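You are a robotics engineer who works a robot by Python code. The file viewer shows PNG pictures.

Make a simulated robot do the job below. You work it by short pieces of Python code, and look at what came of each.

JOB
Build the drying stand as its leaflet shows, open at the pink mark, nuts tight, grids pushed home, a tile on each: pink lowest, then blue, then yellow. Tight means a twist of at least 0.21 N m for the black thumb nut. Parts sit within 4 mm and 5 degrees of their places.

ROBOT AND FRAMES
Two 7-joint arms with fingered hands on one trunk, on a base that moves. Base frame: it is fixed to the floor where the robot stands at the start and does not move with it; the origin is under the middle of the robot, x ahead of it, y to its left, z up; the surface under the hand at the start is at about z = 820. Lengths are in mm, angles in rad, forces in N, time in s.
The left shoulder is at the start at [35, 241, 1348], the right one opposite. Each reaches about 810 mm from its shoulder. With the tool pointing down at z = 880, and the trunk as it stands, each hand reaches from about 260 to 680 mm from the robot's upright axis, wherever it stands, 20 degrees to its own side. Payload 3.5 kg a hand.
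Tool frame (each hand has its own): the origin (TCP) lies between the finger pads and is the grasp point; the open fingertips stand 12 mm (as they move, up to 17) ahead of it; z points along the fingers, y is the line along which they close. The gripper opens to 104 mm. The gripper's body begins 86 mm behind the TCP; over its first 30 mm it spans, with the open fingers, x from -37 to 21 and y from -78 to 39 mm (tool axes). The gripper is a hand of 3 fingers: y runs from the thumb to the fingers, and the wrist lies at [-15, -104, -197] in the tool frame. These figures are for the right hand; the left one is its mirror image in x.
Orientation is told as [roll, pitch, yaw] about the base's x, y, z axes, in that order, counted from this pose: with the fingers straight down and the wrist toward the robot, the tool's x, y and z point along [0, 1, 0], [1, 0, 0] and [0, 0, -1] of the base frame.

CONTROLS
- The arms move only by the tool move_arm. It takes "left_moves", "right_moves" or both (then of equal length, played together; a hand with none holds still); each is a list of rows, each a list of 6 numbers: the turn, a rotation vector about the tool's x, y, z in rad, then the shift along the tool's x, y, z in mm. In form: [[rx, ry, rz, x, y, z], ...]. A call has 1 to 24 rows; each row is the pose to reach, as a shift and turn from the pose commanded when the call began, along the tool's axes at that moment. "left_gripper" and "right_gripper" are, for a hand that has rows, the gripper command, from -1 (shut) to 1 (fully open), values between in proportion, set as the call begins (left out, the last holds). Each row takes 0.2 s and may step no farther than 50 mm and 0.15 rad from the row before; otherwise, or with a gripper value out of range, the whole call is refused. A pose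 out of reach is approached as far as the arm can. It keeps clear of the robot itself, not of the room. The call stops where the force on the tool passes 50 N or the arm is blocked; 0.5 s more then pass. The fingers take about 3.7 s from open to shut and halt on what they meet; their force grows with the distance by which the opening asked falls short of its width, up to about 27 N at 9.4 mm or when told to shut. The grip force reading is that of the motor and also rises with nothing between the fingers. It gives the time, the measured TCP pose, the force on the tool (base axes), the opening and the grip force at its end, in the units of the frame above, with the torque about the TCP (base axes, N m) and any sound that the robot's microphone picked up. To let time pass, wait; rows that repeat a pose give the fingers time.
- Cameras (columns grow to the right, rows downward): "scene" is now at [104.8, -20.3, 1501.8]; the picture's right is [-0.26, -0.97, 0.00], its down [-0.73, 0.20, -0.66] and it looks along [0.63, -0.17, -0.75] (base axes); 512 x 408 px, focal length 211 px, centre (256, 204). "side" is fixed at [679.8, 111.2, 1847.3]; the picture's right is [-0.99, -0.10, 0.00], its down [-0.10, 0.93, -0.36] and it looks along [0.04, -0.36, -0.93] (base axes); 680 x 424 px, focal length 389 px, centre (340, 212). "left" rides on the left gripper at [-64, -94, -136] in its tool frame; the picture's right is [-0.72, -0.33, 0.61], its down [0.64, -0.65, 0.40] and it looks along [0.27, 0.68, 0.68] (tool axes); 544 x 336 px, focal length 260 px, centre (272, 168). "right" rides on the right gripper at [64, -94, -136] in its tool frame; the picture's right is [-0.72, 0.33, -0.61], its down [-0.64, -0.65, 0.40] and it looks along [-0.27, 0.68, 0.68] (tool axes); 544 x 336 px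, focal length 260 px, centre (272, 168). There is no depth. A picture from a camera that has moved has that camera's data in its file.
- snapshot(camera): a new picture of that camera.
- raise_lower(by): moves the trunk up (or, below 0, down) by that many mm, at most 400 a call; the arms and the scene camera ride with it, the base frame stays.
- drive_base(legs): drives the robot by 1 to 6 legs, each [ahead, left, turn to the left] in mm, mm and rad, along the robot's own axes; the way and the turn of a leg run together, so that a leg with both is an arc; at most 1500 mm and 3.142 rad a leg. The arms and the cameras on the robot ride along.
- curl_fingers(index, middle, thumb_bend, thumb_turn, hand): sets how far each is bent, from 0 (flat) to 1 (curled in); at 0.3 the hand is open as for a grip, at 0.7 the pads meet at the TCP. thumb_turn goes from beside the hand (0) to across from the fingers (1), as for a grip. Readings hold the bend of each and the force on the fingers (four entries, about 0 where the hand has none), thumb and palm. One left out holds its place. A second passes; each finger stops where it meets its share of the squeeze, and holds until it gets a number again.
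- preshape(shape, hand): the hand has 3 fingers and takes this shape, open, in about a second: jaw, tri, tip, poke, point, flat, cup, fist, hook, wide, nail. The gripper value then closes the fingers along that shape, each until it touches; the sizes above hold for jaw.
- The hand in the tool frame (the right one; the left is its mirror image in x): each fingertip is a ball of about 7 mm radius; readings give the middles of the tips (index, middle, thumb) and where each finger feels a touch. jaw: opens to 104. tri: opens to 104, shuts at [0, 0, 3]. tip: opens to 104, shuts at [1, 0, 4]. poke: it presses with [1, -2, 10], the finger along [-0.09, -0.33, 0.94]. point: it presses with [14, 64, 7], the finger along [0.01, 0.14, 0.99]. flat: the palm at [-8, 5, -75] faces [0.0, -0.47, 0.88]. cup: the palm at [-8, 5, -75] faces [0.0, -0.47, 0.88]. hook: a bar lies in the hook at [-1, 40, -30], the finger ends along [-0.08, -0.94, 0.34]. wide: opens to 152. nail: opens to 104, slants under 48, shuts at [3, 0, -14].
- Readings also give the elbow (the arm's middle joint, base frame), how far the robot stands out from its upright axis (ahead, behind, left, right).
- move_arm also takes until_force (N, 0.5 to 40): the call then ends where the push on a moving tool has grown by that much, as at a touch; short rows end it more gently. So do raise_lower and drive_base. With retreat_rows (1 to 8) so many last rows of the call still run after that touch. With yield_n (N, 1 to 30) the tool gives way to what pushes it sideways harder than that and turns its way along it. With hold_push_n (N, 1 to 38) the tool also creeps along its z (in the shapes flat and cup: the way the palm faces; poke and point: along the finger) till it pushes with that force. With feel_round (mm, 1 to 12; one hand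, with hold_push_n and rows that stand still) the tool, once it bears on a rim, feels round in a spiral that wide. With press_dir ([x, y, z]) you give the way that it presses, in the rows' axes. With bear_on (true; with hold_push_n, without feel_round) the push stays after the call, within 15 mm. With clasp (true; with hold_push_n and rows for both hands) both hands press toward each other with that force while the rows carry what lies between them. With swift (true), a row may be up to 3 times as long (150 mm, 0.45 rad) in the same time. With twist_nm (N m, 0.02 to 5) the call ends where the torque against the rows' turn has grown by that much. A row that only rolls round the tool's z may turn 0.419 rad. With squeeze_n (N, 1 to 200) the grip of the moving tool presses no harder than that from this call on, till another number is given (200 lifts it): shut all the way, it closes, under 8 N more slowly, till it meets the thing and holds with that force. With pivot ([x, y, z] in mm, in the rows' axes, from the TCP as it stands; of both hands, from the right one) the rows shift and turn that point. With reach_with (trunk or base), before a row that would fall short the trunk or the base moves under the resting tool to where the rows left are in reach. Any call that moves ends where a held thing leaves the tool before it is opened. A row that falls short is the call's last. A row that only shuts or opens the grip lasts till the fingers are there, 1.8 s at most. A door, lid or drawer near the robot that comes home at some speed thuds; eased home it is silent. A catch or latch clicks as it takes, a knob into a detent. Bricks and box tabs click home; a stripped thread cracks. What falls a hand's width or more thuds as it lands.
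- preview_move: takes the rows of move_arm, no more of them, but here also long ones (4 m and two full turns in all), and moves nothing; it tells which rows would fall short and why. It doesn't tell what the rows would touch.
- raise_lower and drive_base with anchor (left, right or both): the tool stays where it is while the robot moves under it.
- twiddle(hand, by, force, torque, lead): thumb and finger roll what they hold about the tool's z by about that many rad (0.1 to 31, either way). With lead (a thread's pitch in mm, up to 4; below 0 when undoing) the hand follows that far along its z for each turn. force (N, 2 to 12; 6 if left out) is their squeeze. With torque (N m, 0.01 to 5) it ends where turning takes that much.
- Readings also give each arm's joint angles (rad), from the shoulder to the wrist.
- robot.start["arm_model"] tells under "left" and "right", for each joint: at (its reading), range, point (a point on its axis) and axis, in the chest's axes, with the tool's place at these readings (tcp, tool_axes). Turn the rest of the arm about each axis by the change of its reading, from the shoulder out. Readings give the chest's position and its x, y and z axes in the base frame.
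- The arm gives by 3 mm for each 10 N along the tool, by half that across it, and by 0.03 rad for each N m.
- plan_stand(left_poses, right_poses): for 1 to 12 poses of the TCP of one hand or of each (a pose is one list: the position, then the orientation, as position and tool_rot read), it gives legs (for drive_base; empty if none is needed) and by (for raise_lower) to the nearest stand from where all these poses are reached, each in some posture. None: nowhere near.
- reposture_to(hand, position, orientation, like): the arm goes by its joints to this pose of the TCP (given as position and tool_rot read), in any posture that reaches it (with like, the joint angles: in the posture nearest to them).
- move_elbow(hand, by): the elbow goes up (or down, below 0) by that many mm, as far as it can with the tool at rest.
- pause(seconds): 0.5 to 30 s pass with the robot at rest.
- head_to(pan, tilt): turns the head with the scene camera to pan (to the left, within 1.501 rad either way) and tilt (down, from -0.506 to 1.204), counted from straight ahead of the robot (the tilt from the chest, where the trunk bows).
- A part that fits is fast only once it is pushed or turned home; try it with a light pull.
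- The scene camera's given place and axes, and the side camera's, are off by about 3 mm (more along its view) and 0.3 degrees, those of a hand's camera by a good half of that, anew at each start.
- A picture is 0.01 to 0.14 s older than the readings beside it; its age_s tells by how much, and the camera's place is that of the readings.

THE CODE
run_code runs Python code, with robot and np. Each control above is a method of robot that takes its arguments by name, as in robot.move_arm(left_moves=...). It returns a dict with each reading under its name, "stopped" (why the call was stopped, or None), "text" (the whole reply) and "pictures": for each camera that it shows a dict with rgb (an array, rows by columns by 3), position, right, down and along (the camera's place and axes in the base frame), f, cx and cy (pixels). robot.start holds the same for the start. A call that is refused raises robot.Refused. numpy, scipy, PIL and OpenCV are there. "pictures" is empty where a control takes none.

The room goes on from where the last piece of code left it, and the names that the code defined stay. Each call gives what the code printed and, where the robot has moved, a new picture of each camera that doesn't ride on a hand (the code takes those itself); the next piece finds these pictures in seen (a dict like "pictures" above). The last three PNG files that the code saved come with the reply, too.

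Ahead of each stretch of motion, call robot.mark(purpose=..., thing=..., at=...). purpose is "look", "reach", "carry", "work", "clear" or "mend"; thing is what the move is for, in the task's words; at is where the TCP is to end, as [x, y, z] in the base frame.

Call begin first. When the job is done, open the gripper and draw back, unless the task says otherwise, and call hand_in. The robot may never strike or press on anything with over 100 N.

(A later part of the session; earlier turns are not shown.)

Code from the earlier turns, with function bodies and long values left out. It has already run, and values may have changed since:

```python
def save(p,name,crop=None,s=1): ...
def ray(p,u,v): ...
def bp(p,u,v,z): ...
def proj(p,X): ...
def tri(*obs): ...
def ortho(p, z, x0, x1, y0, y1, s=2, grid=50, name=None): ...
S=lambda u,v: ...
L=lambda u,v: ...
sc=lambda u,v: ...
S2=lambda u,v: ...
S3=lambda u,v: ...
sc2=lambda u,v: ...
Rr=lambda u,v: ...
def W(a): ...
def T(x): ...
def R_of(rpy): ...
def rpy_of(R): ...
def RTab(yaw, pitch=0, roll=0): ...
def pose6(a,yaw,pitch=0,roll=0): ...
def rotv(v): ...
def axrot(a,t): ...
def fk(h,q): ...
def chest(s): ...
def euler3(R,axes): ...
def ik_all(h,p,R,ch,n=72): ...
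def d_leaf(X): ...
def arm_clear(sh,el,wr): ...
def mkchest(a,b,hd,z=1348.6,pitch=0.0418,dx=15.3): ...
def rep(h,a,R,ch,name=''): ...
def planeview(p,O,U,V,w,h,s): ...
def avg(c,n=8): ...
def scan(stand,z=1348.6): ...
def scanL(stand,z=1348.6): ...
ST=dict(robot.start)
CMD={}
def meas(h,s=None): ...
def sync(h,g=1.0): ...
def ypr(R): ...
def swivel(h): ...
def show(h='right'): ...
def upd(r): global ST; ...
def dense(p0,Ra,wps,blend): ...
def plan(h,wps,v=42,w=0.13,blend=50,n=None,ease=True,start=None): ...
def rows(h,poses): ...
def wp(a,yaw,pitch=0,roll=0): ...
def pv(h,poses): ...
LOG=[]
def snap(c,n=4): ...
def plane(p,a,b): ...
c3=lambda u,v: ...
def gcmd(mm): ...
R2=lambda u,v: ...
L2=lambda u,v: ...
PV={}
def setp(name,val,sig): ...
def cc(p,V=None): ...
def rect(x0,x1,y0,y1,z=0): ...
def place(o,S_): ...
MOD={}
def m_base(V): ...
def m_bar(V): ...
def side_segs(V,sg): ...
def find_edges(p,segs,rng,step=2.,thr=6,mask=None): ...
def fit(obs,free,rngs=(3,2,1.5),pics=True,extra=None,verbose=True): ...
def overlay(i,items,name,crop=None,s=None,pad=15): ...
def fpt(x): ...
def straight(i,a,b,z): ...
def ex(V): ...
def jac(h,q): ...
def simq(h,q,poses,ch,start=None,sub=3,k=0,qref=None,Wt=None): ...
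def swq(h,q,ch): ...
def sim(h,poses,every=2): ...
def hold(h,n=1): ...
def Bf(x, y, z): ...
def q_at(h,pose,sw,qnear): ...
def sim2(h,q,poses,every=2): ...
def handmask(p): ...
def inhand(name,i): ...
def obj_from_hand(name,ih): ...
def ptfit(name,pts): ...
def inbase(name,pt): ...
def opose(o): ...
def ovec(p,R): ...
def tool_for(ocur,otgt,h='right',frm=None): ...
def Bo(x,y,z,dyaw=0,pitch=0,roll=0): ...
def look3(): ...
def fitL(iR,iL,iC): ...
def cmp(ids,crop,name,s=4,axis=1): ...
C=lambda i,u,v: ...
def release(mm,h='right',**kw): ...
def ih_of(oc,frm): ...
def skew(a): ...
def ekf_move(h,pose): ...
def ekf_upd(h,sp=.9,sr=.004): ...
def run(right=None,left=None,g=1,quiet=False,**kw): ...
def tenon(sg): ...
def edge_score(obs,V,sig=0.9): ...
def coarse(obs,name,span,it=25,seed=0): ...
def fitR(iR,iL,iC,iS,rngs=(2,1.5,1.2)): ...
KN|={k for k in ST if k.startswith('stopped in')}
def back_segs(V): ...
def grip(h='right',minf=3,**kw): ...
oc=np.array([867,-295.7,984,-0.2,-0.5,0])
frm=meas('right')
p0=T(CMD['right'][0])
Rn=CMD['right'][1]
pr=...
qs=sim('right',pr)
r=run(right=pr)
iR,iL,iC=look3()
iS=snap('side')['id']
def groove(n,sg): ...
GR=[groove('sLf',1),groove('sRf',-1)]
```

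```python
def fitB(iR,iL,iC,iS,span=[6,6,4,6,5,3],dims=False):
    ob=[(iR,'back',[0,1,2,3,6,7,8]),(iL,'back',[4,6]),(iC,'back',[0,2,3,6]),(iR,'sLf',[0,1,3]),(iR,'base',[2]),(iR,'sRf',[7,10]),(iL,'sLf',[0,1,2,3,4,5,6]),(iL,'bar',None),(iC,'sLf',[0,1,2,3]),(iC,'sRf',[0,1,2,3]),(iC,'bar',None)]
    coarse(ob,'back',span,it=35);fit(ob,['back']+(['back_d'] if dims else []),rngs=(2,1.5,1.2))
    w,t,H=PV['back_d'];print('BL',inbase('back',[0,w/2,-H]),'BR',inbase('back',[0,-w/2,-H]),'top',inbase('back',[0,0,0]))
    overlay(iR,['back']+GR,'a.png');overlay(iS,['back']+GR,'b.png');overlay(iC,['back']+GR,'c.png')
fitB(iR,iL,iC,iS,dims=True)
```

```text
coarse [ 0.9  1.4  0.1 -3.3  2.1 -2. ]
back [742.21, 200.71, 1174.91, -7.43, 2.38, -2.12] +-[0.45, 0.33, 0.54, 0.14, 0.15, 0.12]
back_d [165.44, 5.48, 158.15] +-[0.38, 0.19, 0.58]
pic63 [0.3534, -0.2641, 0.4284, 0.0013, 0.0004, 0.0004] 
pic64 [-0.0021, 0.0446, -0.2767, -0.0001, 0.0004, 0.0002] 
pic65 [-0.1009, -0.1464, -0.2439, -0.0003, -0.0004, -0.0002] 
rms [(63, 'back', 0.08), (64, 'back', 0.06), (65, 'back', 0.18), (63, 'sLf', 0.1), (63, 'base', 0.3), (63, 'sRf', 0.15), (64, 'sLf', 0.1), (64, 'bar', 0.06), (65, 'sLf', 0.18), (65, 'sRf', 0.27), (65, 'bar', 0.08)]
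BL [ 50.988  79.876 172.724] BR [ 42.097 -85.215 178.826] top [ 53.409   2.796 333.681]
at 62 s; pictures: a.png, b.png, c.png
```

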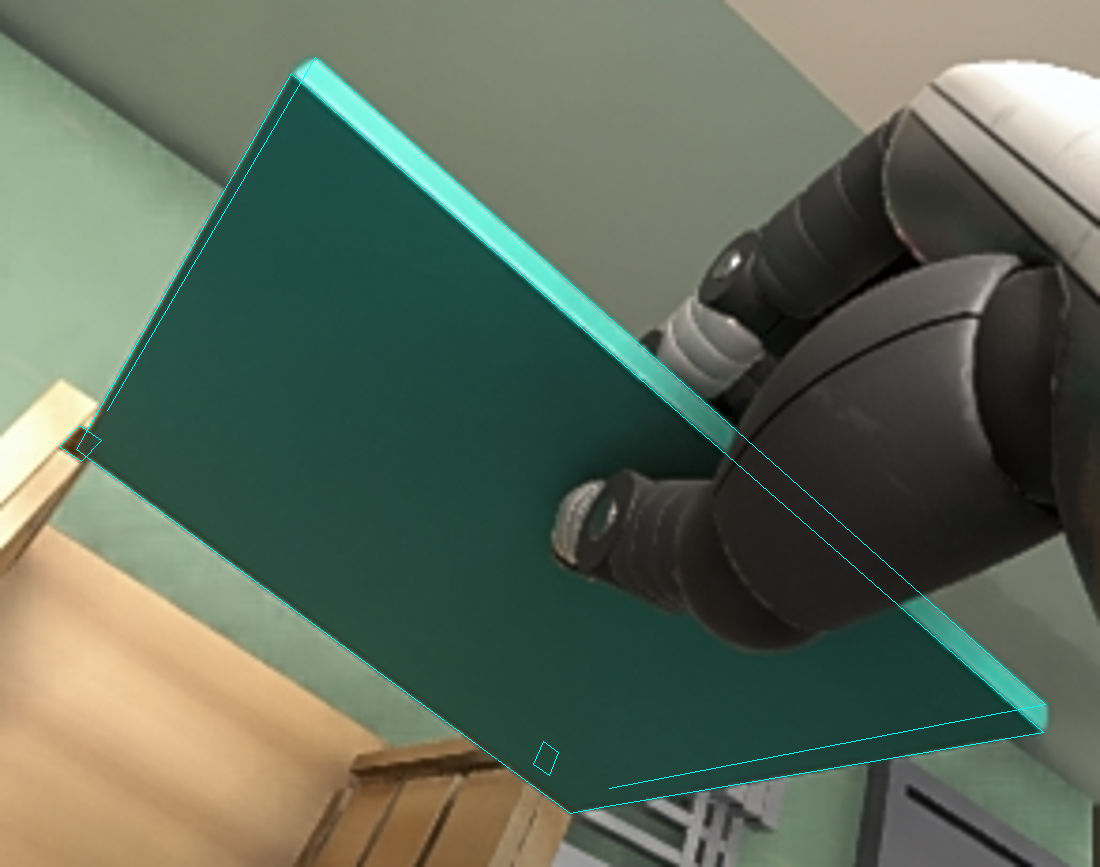

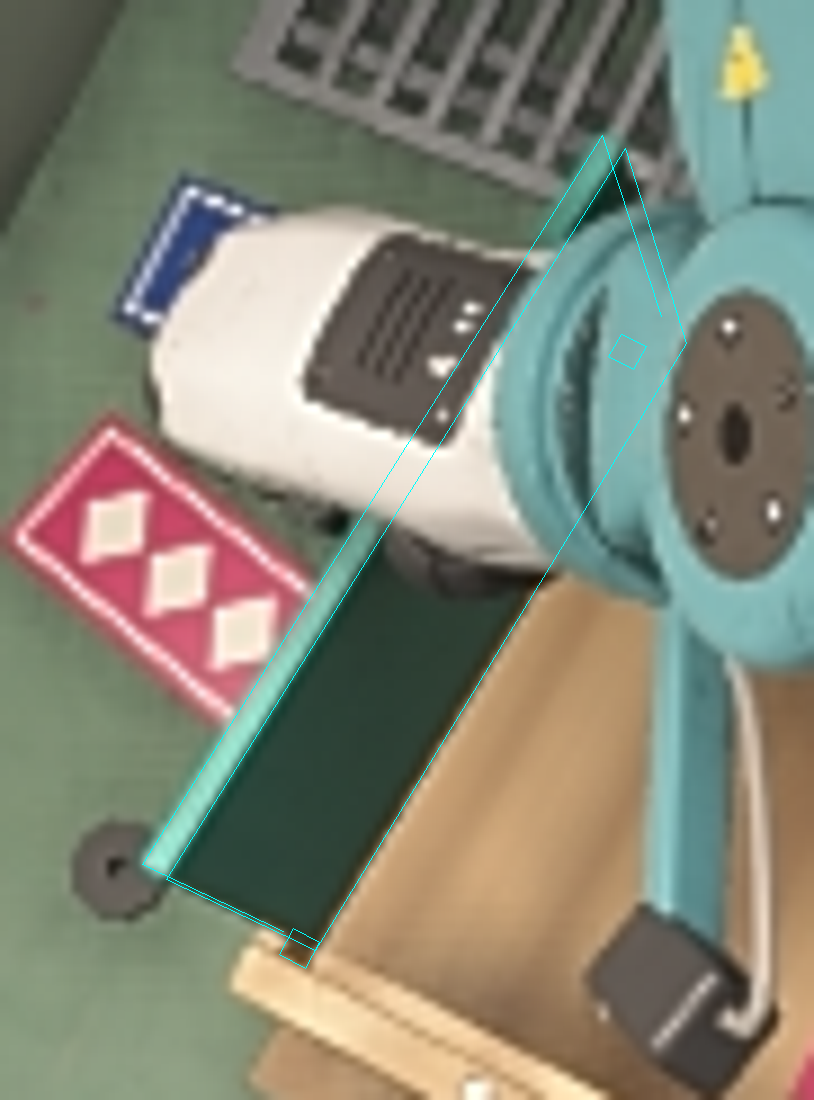

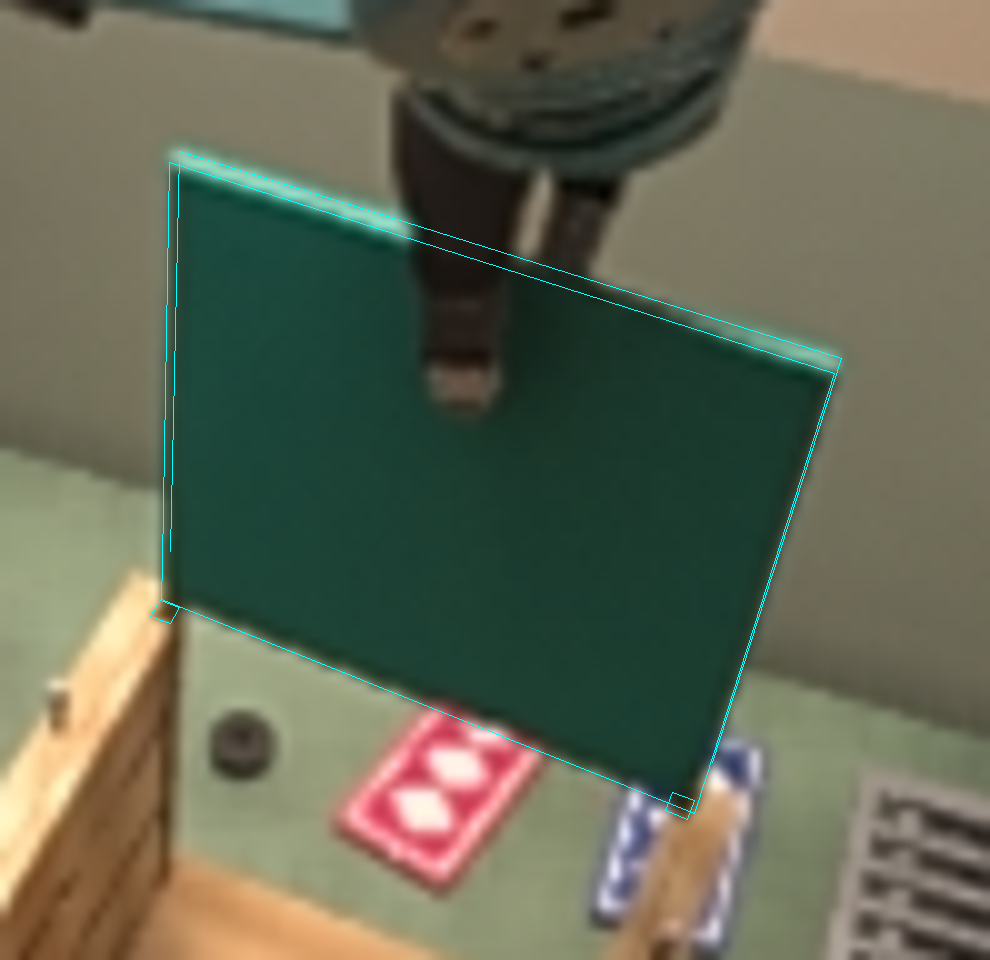

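```python
def back_at(zb,x=54.1,y=0.2,dyaw=0.1,pitch=0,roll=0):
    o=Bo(x,y,zb,dyaw,pitch,roll);p,R=opose(o);return ovec(p+R@[0,0,PV['back_d'][2]],R)
ot=back_at(165.5,roll=-0.7)
r=run(right=plan('right',[tool_for(PV['back'],ot)],v=5,w=.025));print(r['right_fingertips'])
iR,iL,iC=look3();iS=snap('side')['id'];setp('back',ot,[10,10,10,3,3,3]);fitB(iR,iL,iC,iS,span=[3,3,3,3,2,2])
```

```text
right t=63.4 tab [ 747.2  197.8 1136.7] ypr [-1.1 -1.7  1.2] F [0.4 0.4 0.2] M [ 0.01  0.01 -0.02] gap 0.2 grip 11.9 ff [6.5, 3.5, 0.0, 0.0, 10.1, 0.0]
   q [1.73, 0.756, -1.766, 2.173, 0.977, -1.747, 2.073] swivel 98 d 322 clear 220 chest z 1348.8 stopped None
[[5.8, 5.1, 4.6], [-10.2, 5.4, 4.0], [0.0, -11.3, 2.2]]
coarse [ 1.4 -0.9 -0.7  0.   1.1  0.7]
back [745.24, 198.43, 1163.75, -4.13, 1.11, 0.01] +-[0.33, 0.27, 0.31, 0.14, 0.1, 0.11]
pic67 [0.4442, 0.0938, 0.8517, 0.0014, 0.0009, -0.0004] 
pic68 [0.0019, 0.1436, -0.4185, -0.0001, 0.0004, 0.0002] 
pic69 [-0.1064, -0.1351, -0.3092, -0.0004, -0.0006, -0.0001] 
rms [(67, 'back', 0.08), (68, 'back', 0.12), (69, 'back', 0.16), (67, 'sLf', 0.13), (67, 'base', 0.19), (67, 'sRf', 0.28), (68, 'sLf', 0.1), (68, 'bar', 0.07), (69, 'sLf', 0.18), (69, 'sRf', 0.22), (69, 'bar', 0.09)]
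BL [ 53.356  83.49  164.415] BR [ 53.738 -81.951 164.384] top [ 56.602   0.747 322.519]
at 63 s; pictures: scene, side, a.png, b.png, c.png
```

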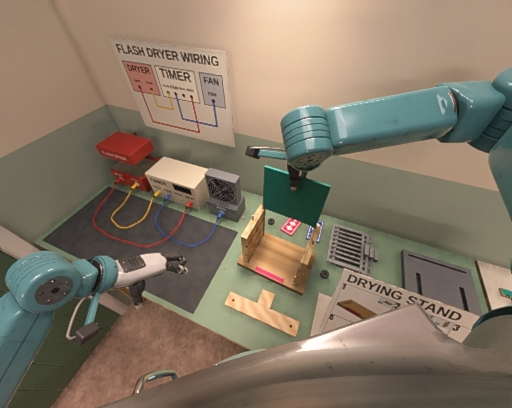

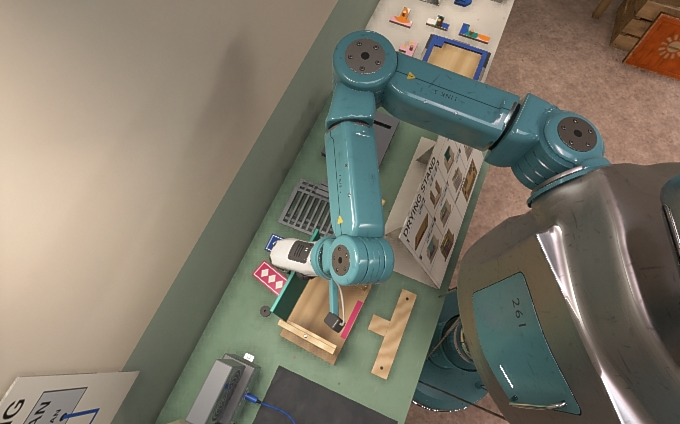

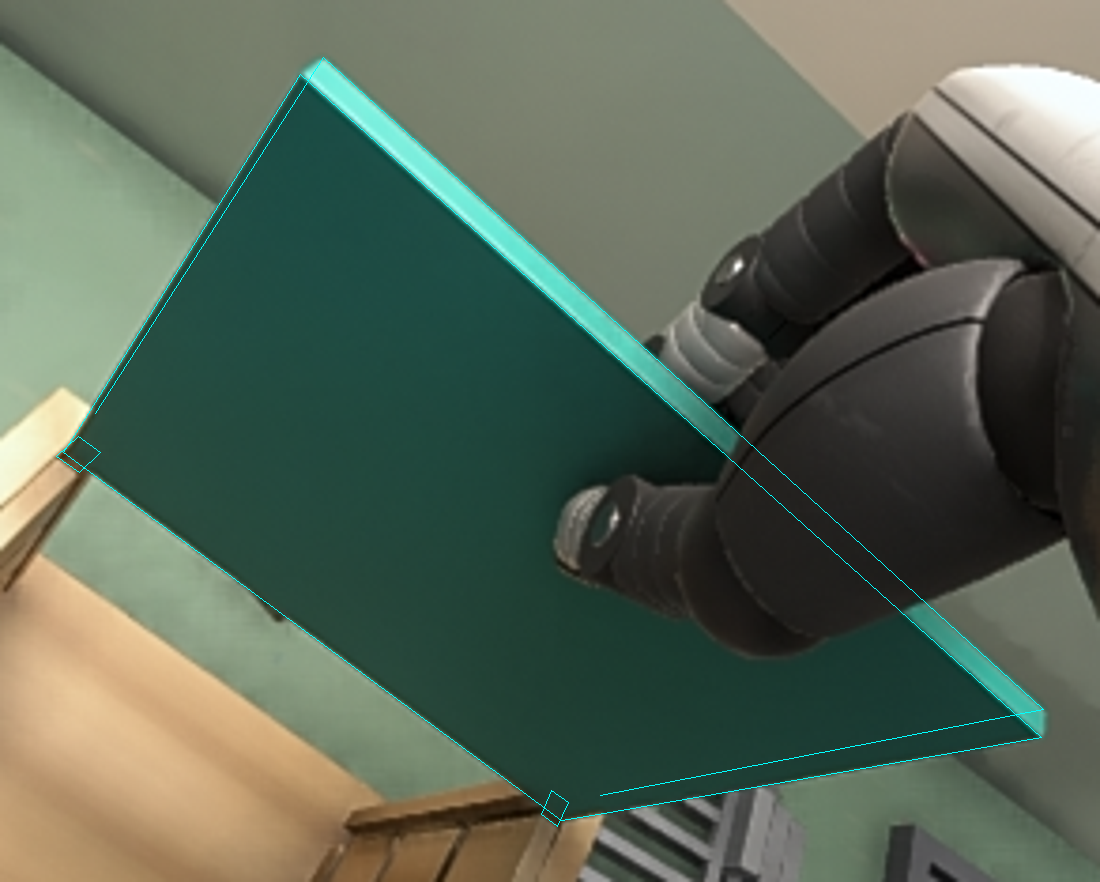

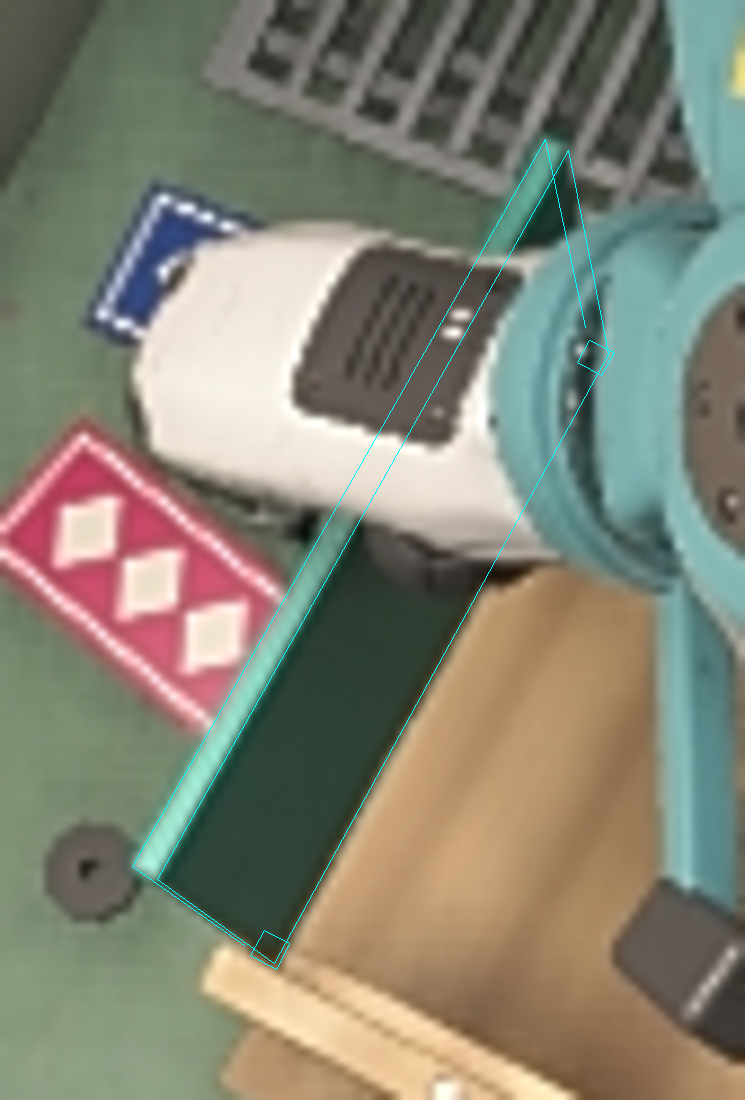

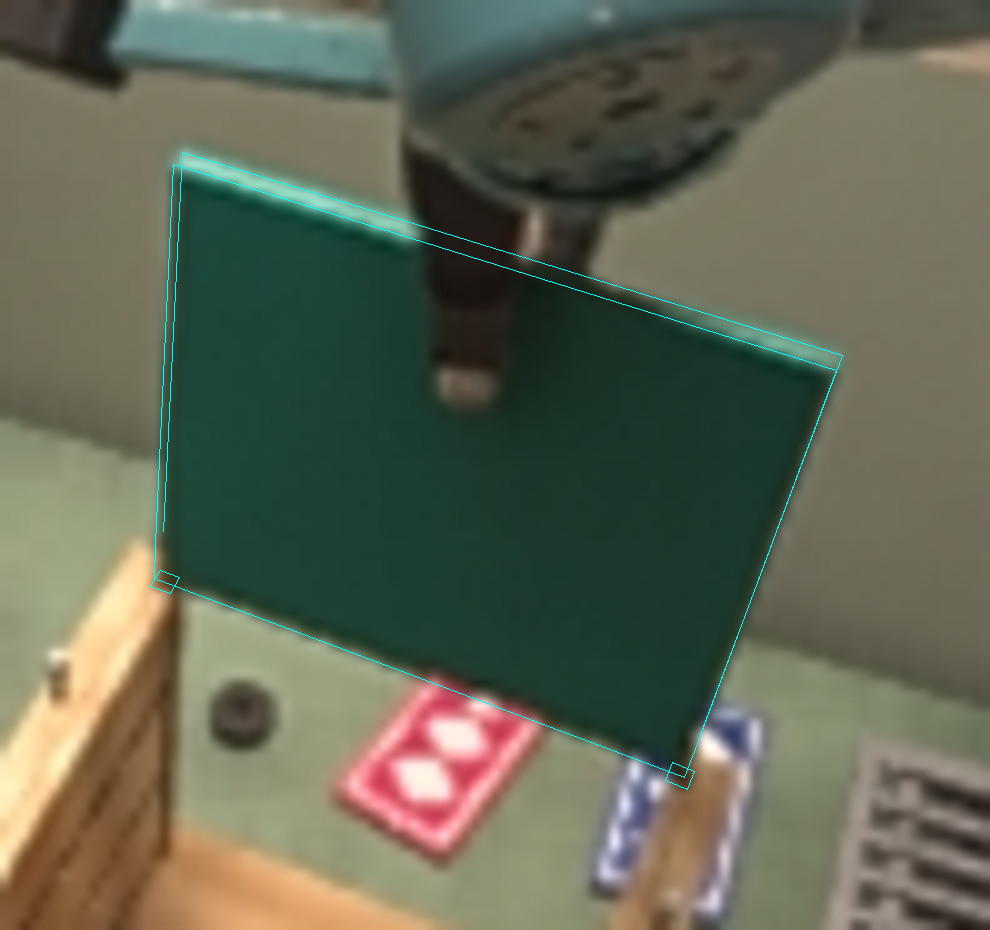

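```python
robot.mark(purpose='work',thing='back panel',at=W(Bf(54,0,131)).tolist())
oc=PV['back'].copy();frm=CMD['right']
pr=[tool_for(oc,back_at(z,x=54.0,y=.3,pitch=pt),frm=frm) for z,pt in [(163,1.1),(161.5,1.1),(160,1.1),(158,1.1),(156,1.1),(153,1),(149,.8),(144,.5),(139,.2)]]
z0=T(meas('right')[0])[2]
r=run(right=pr,g=0,until_force=4);print('bottom now',164.4+T(meas('right')[0])[2]-z0,r['right_fingertips'])
iR,iL,iC=look3();iS=snap('side')['id']
save(LOG[iR],'a.png',(80,90,390,336),4)
pr=plan('right',[tool_for(oc,back_at(0,x=54,y=.2),frm=frm)],v=20);sim('right',pr);
```

```text
off by [ 2.242 -1.356  0.547]
right t=65.8 tab [ 746.8  196.  1111.6] ypr [-1.2 -2.7  1.5] F [ 0.4 -0.6 -0.4] M [0.01 0.01 0.01] gap 1.5 grip 11.8 ff [7.1, 3.9, 0.0, 0.0, 10.8, 0.0]
   q [1.674, 0.752, -1.801, 2.178, 0.895, -1.731, 2.112] swivel 98 d 320 clear 196 chest z 1348.8 stopped None
bottom now 139.34447021148048 [[5.8, 5.1, 4.6], [-11.0, 4.8, 6.3], [-0.2, -11.4, 1.4]]
sim sw/d/clear/margin 98/321/186/0.28 99/329/158/0.32 100/340/132/0.37 101/354/109/0.41 101/365/94/0.45 [ 1.4   0.65 -1.98  1.98  0.58 -1.56  2.25]
at 66 s; pictures: scene, side, a.png
```

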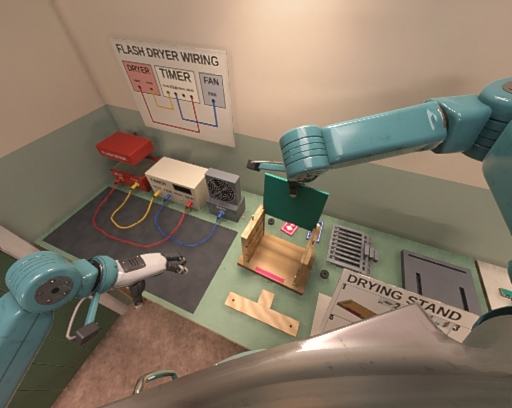

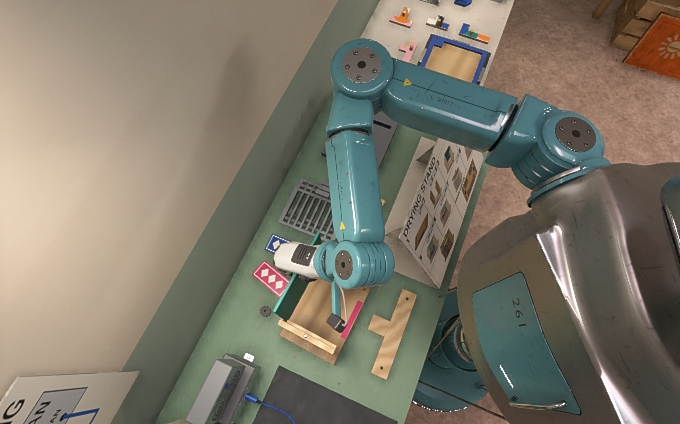

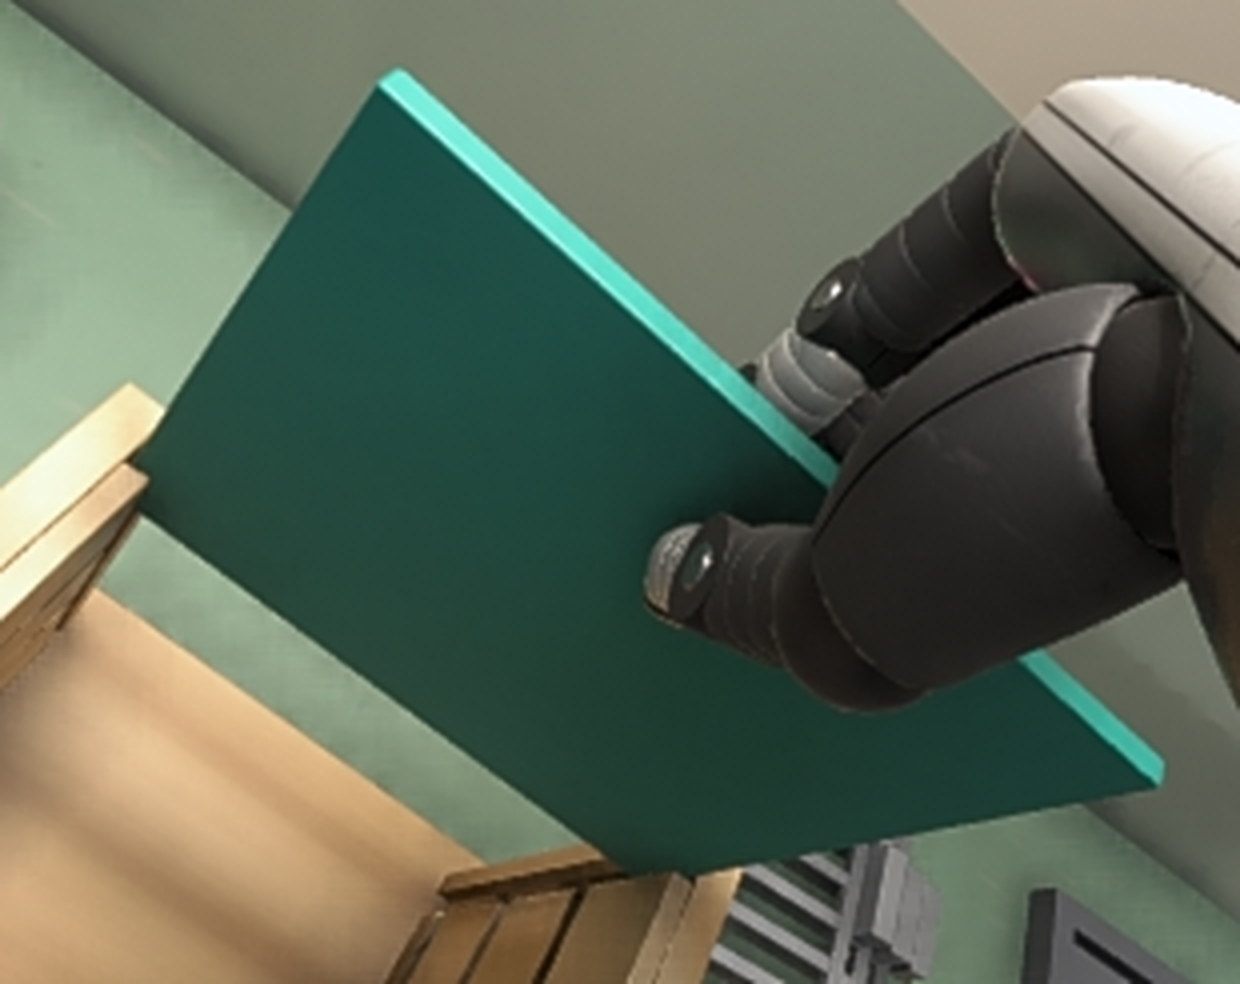

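```python
setp('back',back_at(139),[10,10,10,3,3,3])
ob=[(iR,'back',[0,1,2,3,6]),(iC,'back',[0,3,6]),(iR,'sLf',[0,3]),(iR,'base',[2]),(iC,'sLf',[0,1,2]),(iC,'bar',None),(iL,'back',[4,6]),(iL,'bar',None)]
coarse(ob,'back',[3,3,3,2,2,2],it=15);fit(ob,['back'],rngs=(2,1.2))
w,t,H=PV['back_d'];print('BL',inbase('back',[0,w/2,-H]),'BR',inbase('back',[0,-w/2,-H]),'top',inbase('back',[0,0,0]))
oc=PV['back'].copy();frm=CMD['right'];zb=inbase('back',[0,0,-H])[2]
pr=[tool_for(oc,back_at(z,x=54.0,y=.2),frm=frm) for z in list(np.arange(130,9,-10))+[5,2,0,-2,-4,-6]]
z0=T(meas('right')[0])[2]
r=run(right=pr,g=0,until_force=6);print('bottom now',zb+T(meas('right')[0])[2]-z0,r['right_fingertips'])
iR,iL,iC=look3();iS=snap('side')['id']
save(LOG[iR],'a.png',None,2.5);save(LOG[iL],'b.png',(170,0,420,170),5)
```

```text
coarse [ 1.4 -0.9  2.   0.4  1.   0.7]
back [745.27, 196.54, 1139.64, -4.1, 1.16, 0.49] +-[0.38, 0.3, 0.39, 0.18, 0.11, 0.17]
pic71 [0.609, 0.2657, 0.6011, -0.0005, 0.0016, 0.0002] 
pic72 [0.0676, 0.2043, -0.3305, -0.0001, 0.0005, -0.0002] 
pic73 [-0.0979, -0.0908, -0.1838, -0.0005, -0.0005, -0.0] 
rms [(71, 'back', 0.08), (73, 'back', 0.16), (71, 'sLf', 0.1), (71, 'base', 0.15), (73, 'sLf', 0.19), (73, 'bar', 0.07), (72, 'back', 0.2), (72, 'bar', 0.07)]
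BL [ 53.357  82.936 141.011] BR [ 53.771 -82.5   139.589] top [ 56.775  -1.133 298.411]
  extra {'stopped in row 18 (right hand)': "the force on the tool changed by as much as was asked; the commanded pose now lies on the row's line, as far along as the tool got"}
right t=72.5 tab [743.7 198.7 973.8] ypr [-1.2 -3.9  0.6] F [1.  0.6 1. ] M [ 0.    0.02 -0.01] gap 0.0 grip 12.1 ff [6.4, 5.2, 0.0, 0.1, 10.8, 0.0]
   q [1.401, 0.635, -1.977, 1.977, 0.583, -1.587, 2.255] swivel 101 d 368 clear 96 chest z 1349.3 stopped stopped in row 18 (right hand): the force on the tool changed by as much as was asked; the commanded pose now lies on the row's line, as far along as the tool got
bottom now 2.4500790211475305 [[6.8, 4.5, 3.4], [-11.0, 4.8, 6.3], [-0.1, -11.3, 3.2]]
at 73 s; pictures: scene, side, a.png, b.png
```

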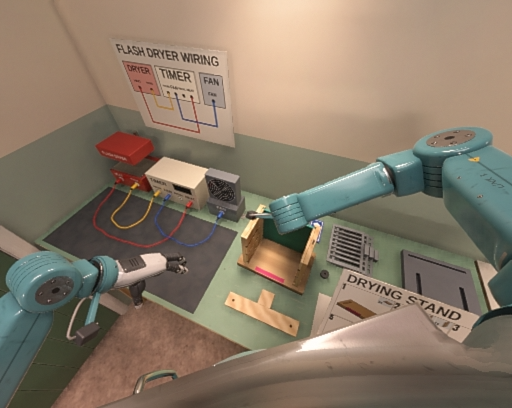

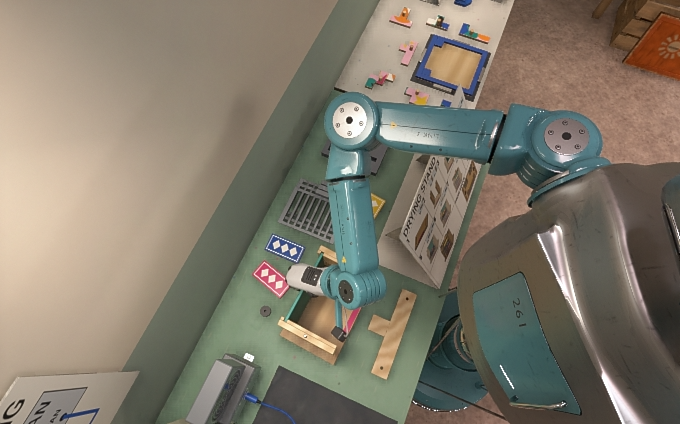

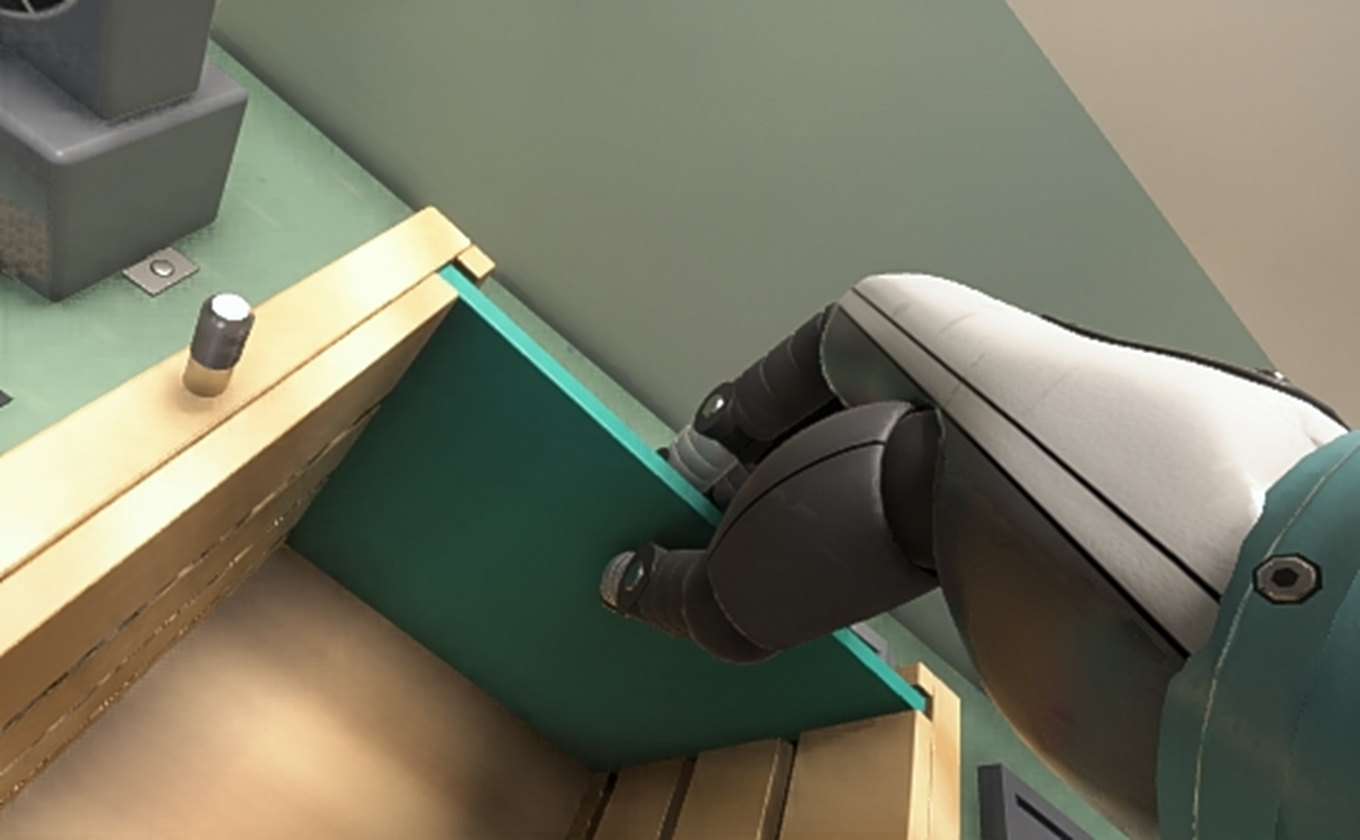

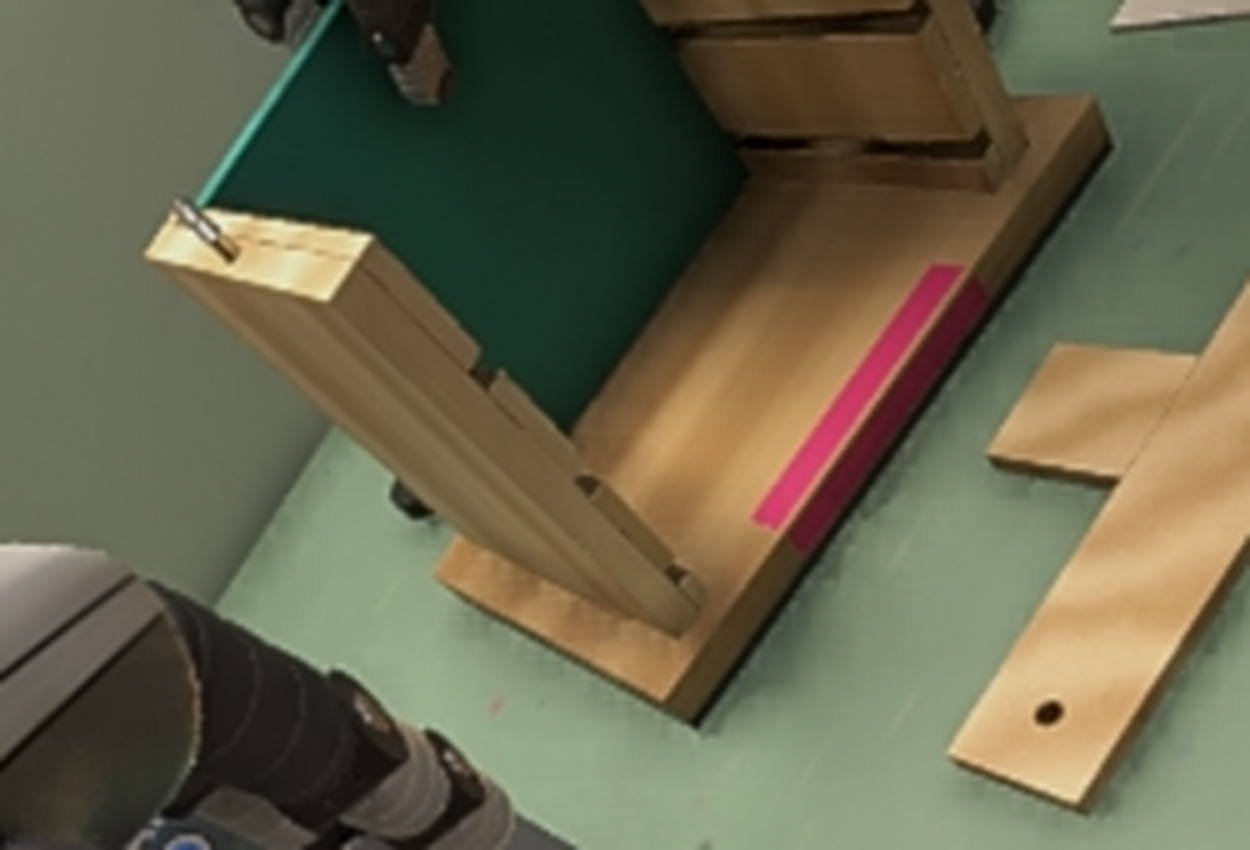

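```python
KN|={k for k in ST if k.startswith('stopped in')}
setp('back',back_at(0),[10,10,10,3,3,3])
fit([(iR,'back',[0,1,6]),(iL,'back',[0,6]),(iR,'sLf',[0,1,3]),(iR,'sRf',[0,1,3])],['back'],rngs=(2,1.2));print(inbase('back',[0,0,0]))
setp('gr',[16,64,112,5],[5,5,5,2])
def gsegs(V,sg):
    i=-sg*12.5;o=[]
    for z in V['gr'][:3]:
        for dz in (-.5,.5): o.append([[-55,i,-160.6+z+dz*V['gr'][3]],[48,i,-160.6+z+dz*V['gr'][3]]])
    return o
MOD['gL']=lambda V:place(V['sLf'],gsegs(V,1));MOD['gR']=lambda V:place(V['sRf'],gsegs(V,-1));MOD['gL0']=lambda V:place(V['sL'],gsegs(V,1))
ob=[(32,'gL',None),(37,'gL',None),(14,'gL0',None),(37,'base',[0,2,3,8,9,10,11]),(37,'sLf',[0,1,2,5]),(32,'sLf',[0,1,2,3,5,7,9]),(14,'sL',[0,2,3,5,9,7])]
coarse([(o[0],'gr',o[2]) for o in []],'gr',[1,1,1,1],it=1) if 0 else None
for k in range(3):
    sc_=[(edge_score([(i,m,[2*k,2*k+1]) for i,m,_ in ob[:3]],{**PV,'gr':PV['gr']+np.eye(4)[k]*dz}),dz) for dz in np.arange(-10,10.1,.5)];PV['gr'][k]+=max(sc_)[1]
fit(ob,['gr'],rngs=(1.5,1.0))
overlay(32,['gL'],'a.png');save(LOG[iL],'b.png',(250,0,400,135),8)
setp('grid_d',[113,165,4,16,40,14,0,12],[3,3,1,2,2,2,6,6]) # depth,width,thick,step,hw,hd,handle top above, handle height
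def grid_segs(V):
    d,w,t,st,hw,hd,hz,hh=V['grid_d'];w/=2;hw/=2   # origin: front edge centre on top face
    s=[[[0,-w,0],[0,-hw,0]],[[0,hw,0],[0,w,0]],[[0,w,0],[d,w,0]],[[d,w,0],[d,-w,0]],[[d,-w,0],[0,-w,0]]] #0 front R,1 front L,2 left,3 back,4 right
    s+=rect(-hd,0,-hw,hw,hz) #5 hfront,6 hleft,7 hback,8 hright
    s+=[[[-hd,-hw,hz-hh],[-hd,hw,hz-hh]],[[-hd,hw,hz-hh],[0,hw,hz-hh]],[[0,-w,-t],[0,-hw,-t]],[[0,hw,-t],[0,w,-t]],[[0,w,-t],[d,w,-t]]] #9 hfront bottom,10 hleft bottom,11,12 front bottom,13 left bottom
    return s
setp('g1',[824,-72,833,90],[10,10,10,3])
for k in range(3): MOD['g%d'%(k+1)]=(lambda k:lambda V:place(V['g1'],np.array(grid_segs(V))-[k*V['grid_d'][3],0,k*V['grid_d'][2]]))(k)
overlay(10,['g1','g2','g3'],'c.png')
```

```text
back [743.03, 198.09, 1000.21, -4.17, -0.13, -0.36] +-[1.54, 9.98, 1.33, 0.3, 0.33, 0.35]
pic75 [1.068, -0.22, -0.0355, 0.0005, 0.0008, 0.0003] 
pic76 [-0.0806, -0.0602, 0.067, 0.0003, -0.0004, -0.0004] 
rms [(75, 'back', 0.27), (76, 'back', 0.12), (75, 'sLf', 0.15), (75, 'sRf', 0.09)]
[ 54.423   0.246 158.984]
gr [18.37, 66.5, 114.73, 7.19] +-[0.28, 0.21, 0.16, 0.18]
pic14 [-0.0658, 0.1003, -0.0442, 0.0003, -0.0004, 0.0] 
pic32 [-0.1644, 1.1698, 0.0632, -0.0001, 0.0025, -0.0007] 
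pic37 [0.4416, 0.2423, 0.5138, -0.0013, 0.001, 0.0002] 
rms [(32, 'gL', 0.13), (37, 'gL', 0.13), (14, 'gL0', 0.12), (37, 'base', 0.18), (37, 'sLf', 0.31), (32, 'sLf', 0.18), (14, 'sL', 0.11)]
at 73 s; pictures: a.png, b.png, c.png
```

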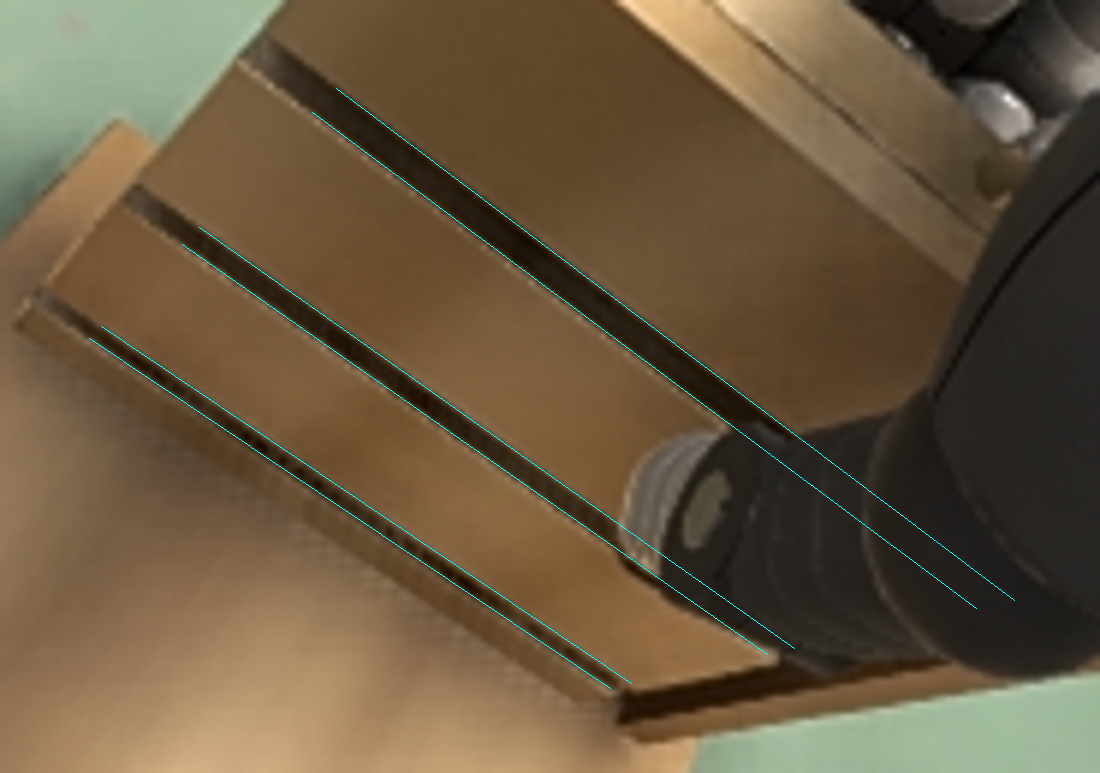

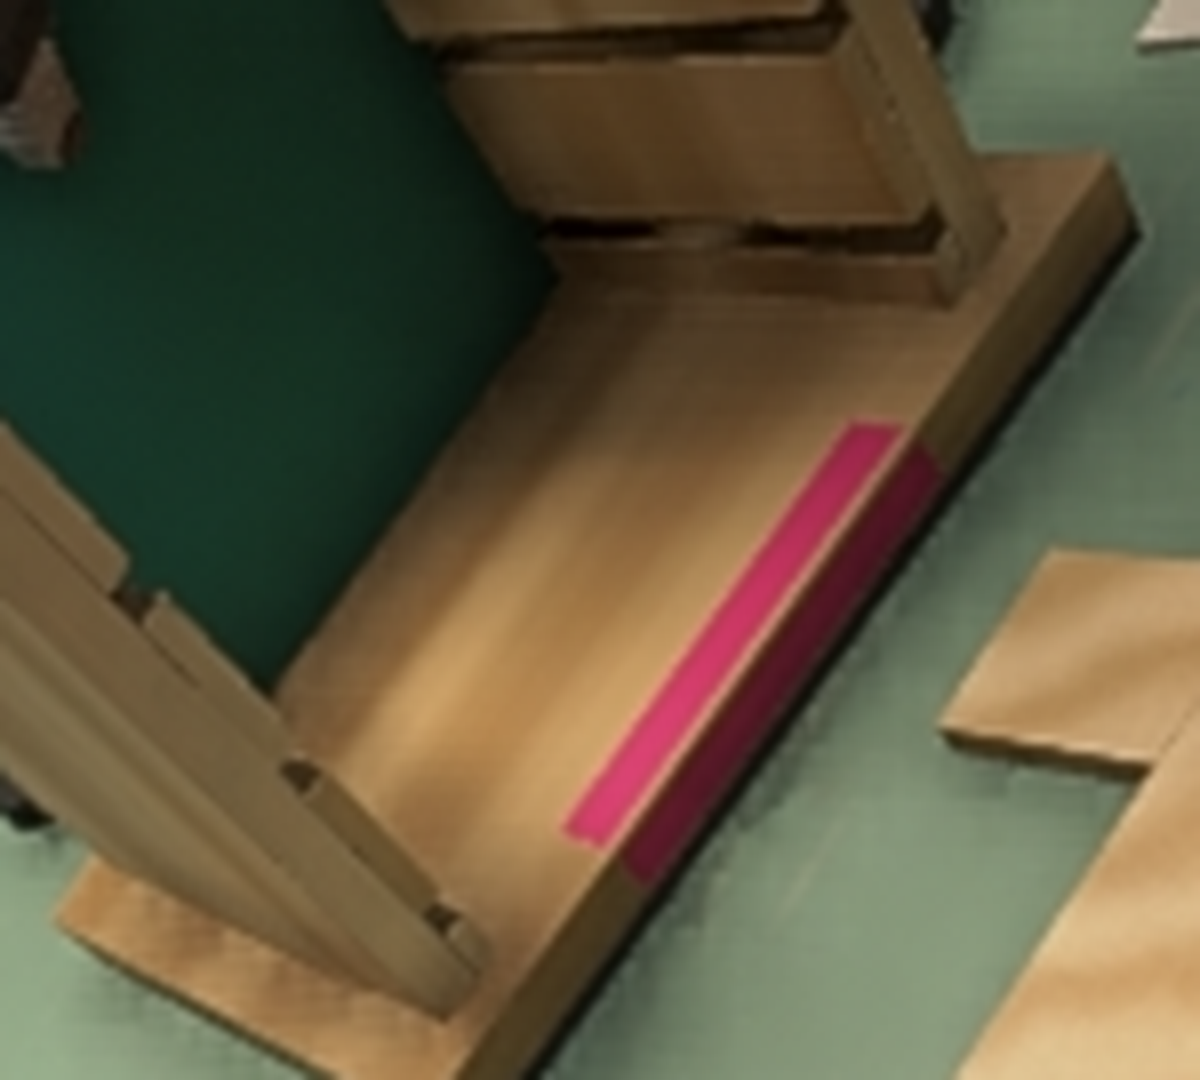

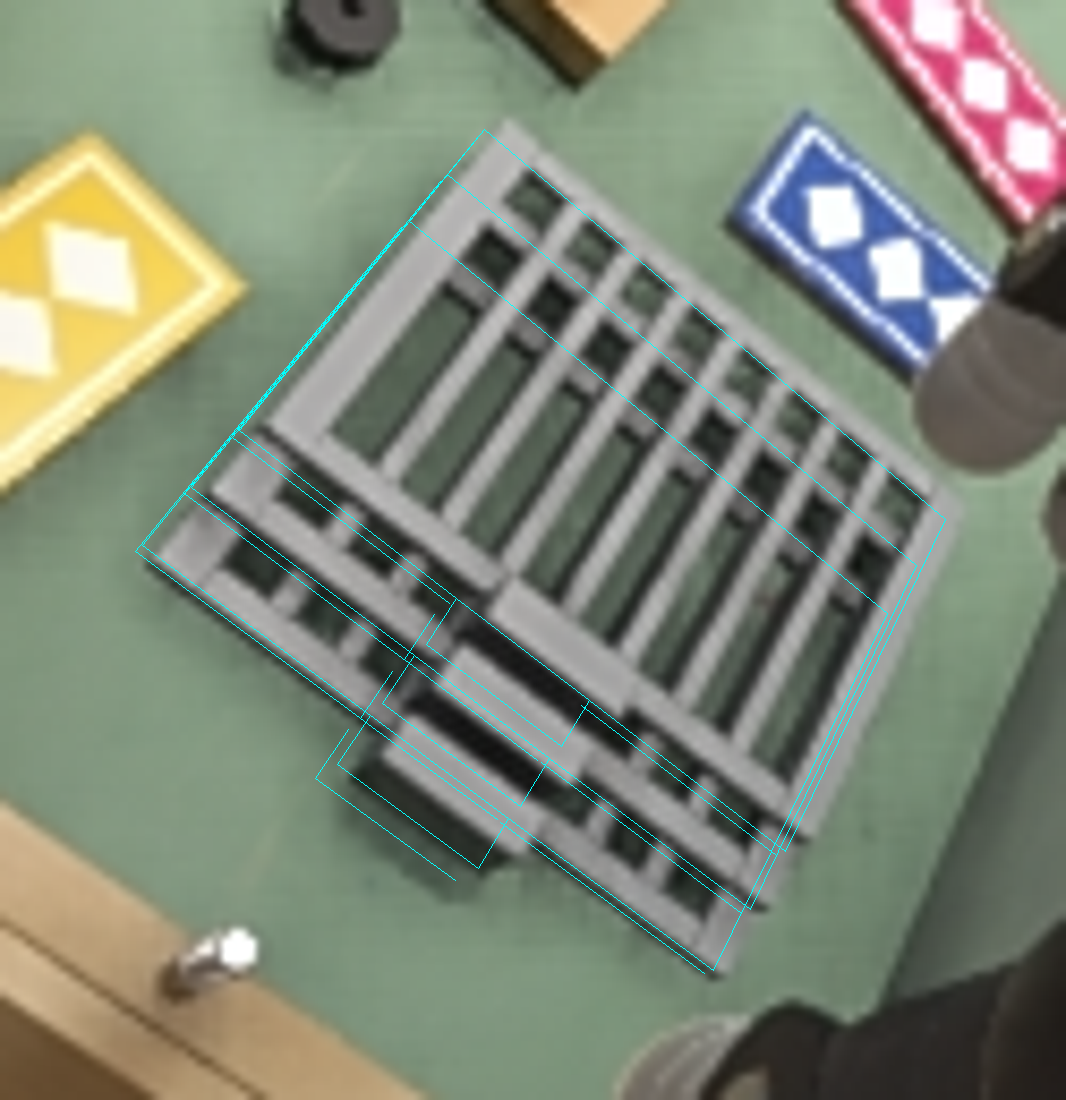

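```python
setp('grid_d',[113,165,4,16,40,14,13,17],[3,3,1,2,2,2,4,4]);setp('g1',[828,-69,833,90],[10,10,10,3])
ob=[(10,'g1',[0,1,2,3,4,5,6,8]),(10,'g2',[0,1,5,6,8]),(10,'g3',[0,1,5,6,8,9,10]),(13,'g1',[2,3,4,7]),(13,'g2',[7]),(13,'g3',[0,1,5,6,8,7]),(12,'g1',[2,3,4]),(12,'g3',[0,1,5]),(14,'g1',[1,2,3]),(2,'g1',[3,4])]
coarse(ob,'g1',[3,3,2,1],it=10)
fit(ob,['g1','grid_d'],pics=False,rngs=(2.5,2,1.5,1.2),extra=lambda V:np.array([(V['grid_d'][7]-V['grid_d'][6]-V['grid_d'][2])/.3,(V['g1'][2]-3*V['grid_d'][2]-820)/.7]))
overlay(10,['g1',('g2',[0,1,5,6,8]),('g3',[0,1,5,6,8,9,10,11,12])],'a.png');overlay(13,['g1',('g2',[0,1,5,6,8,7]),('g3',[0,1,5,6,8,7])],'b.png');overlay(67,['g1',('g2',[0,1,5,6,8,7]),('g3',[0,1,5,6,8,7])],'c.png')
```

```text
coarse [0.4 2.1 2.  0.6]
g1 [827.21, -68.23, 837.09, 90.33] +-[0.18, 0.29, 0.31, 0.13]
grid_d [114.37, 164.81, 5.63, 14.18, 37.88, 14.13, 15.11, 20.74] +-[0.35, 0.42, 0.2, 0.18, 0.41, 0.47, 0.71, 0.8]
rms [(10, 'g1', 0.1), (10, 'g2', 0.26), (10, 'g3', 0.15), (13, 'g1', 0.11), (13, 'g2', 0.17), (13, 'g3', 0.17), (12, 'g1', 0.13), (12, 'g3', 0.31), (14, 'g1', 0.19), (2, 'g1', 0.18)]
at 73 s; pictures: a.png, b.png, c.png
```

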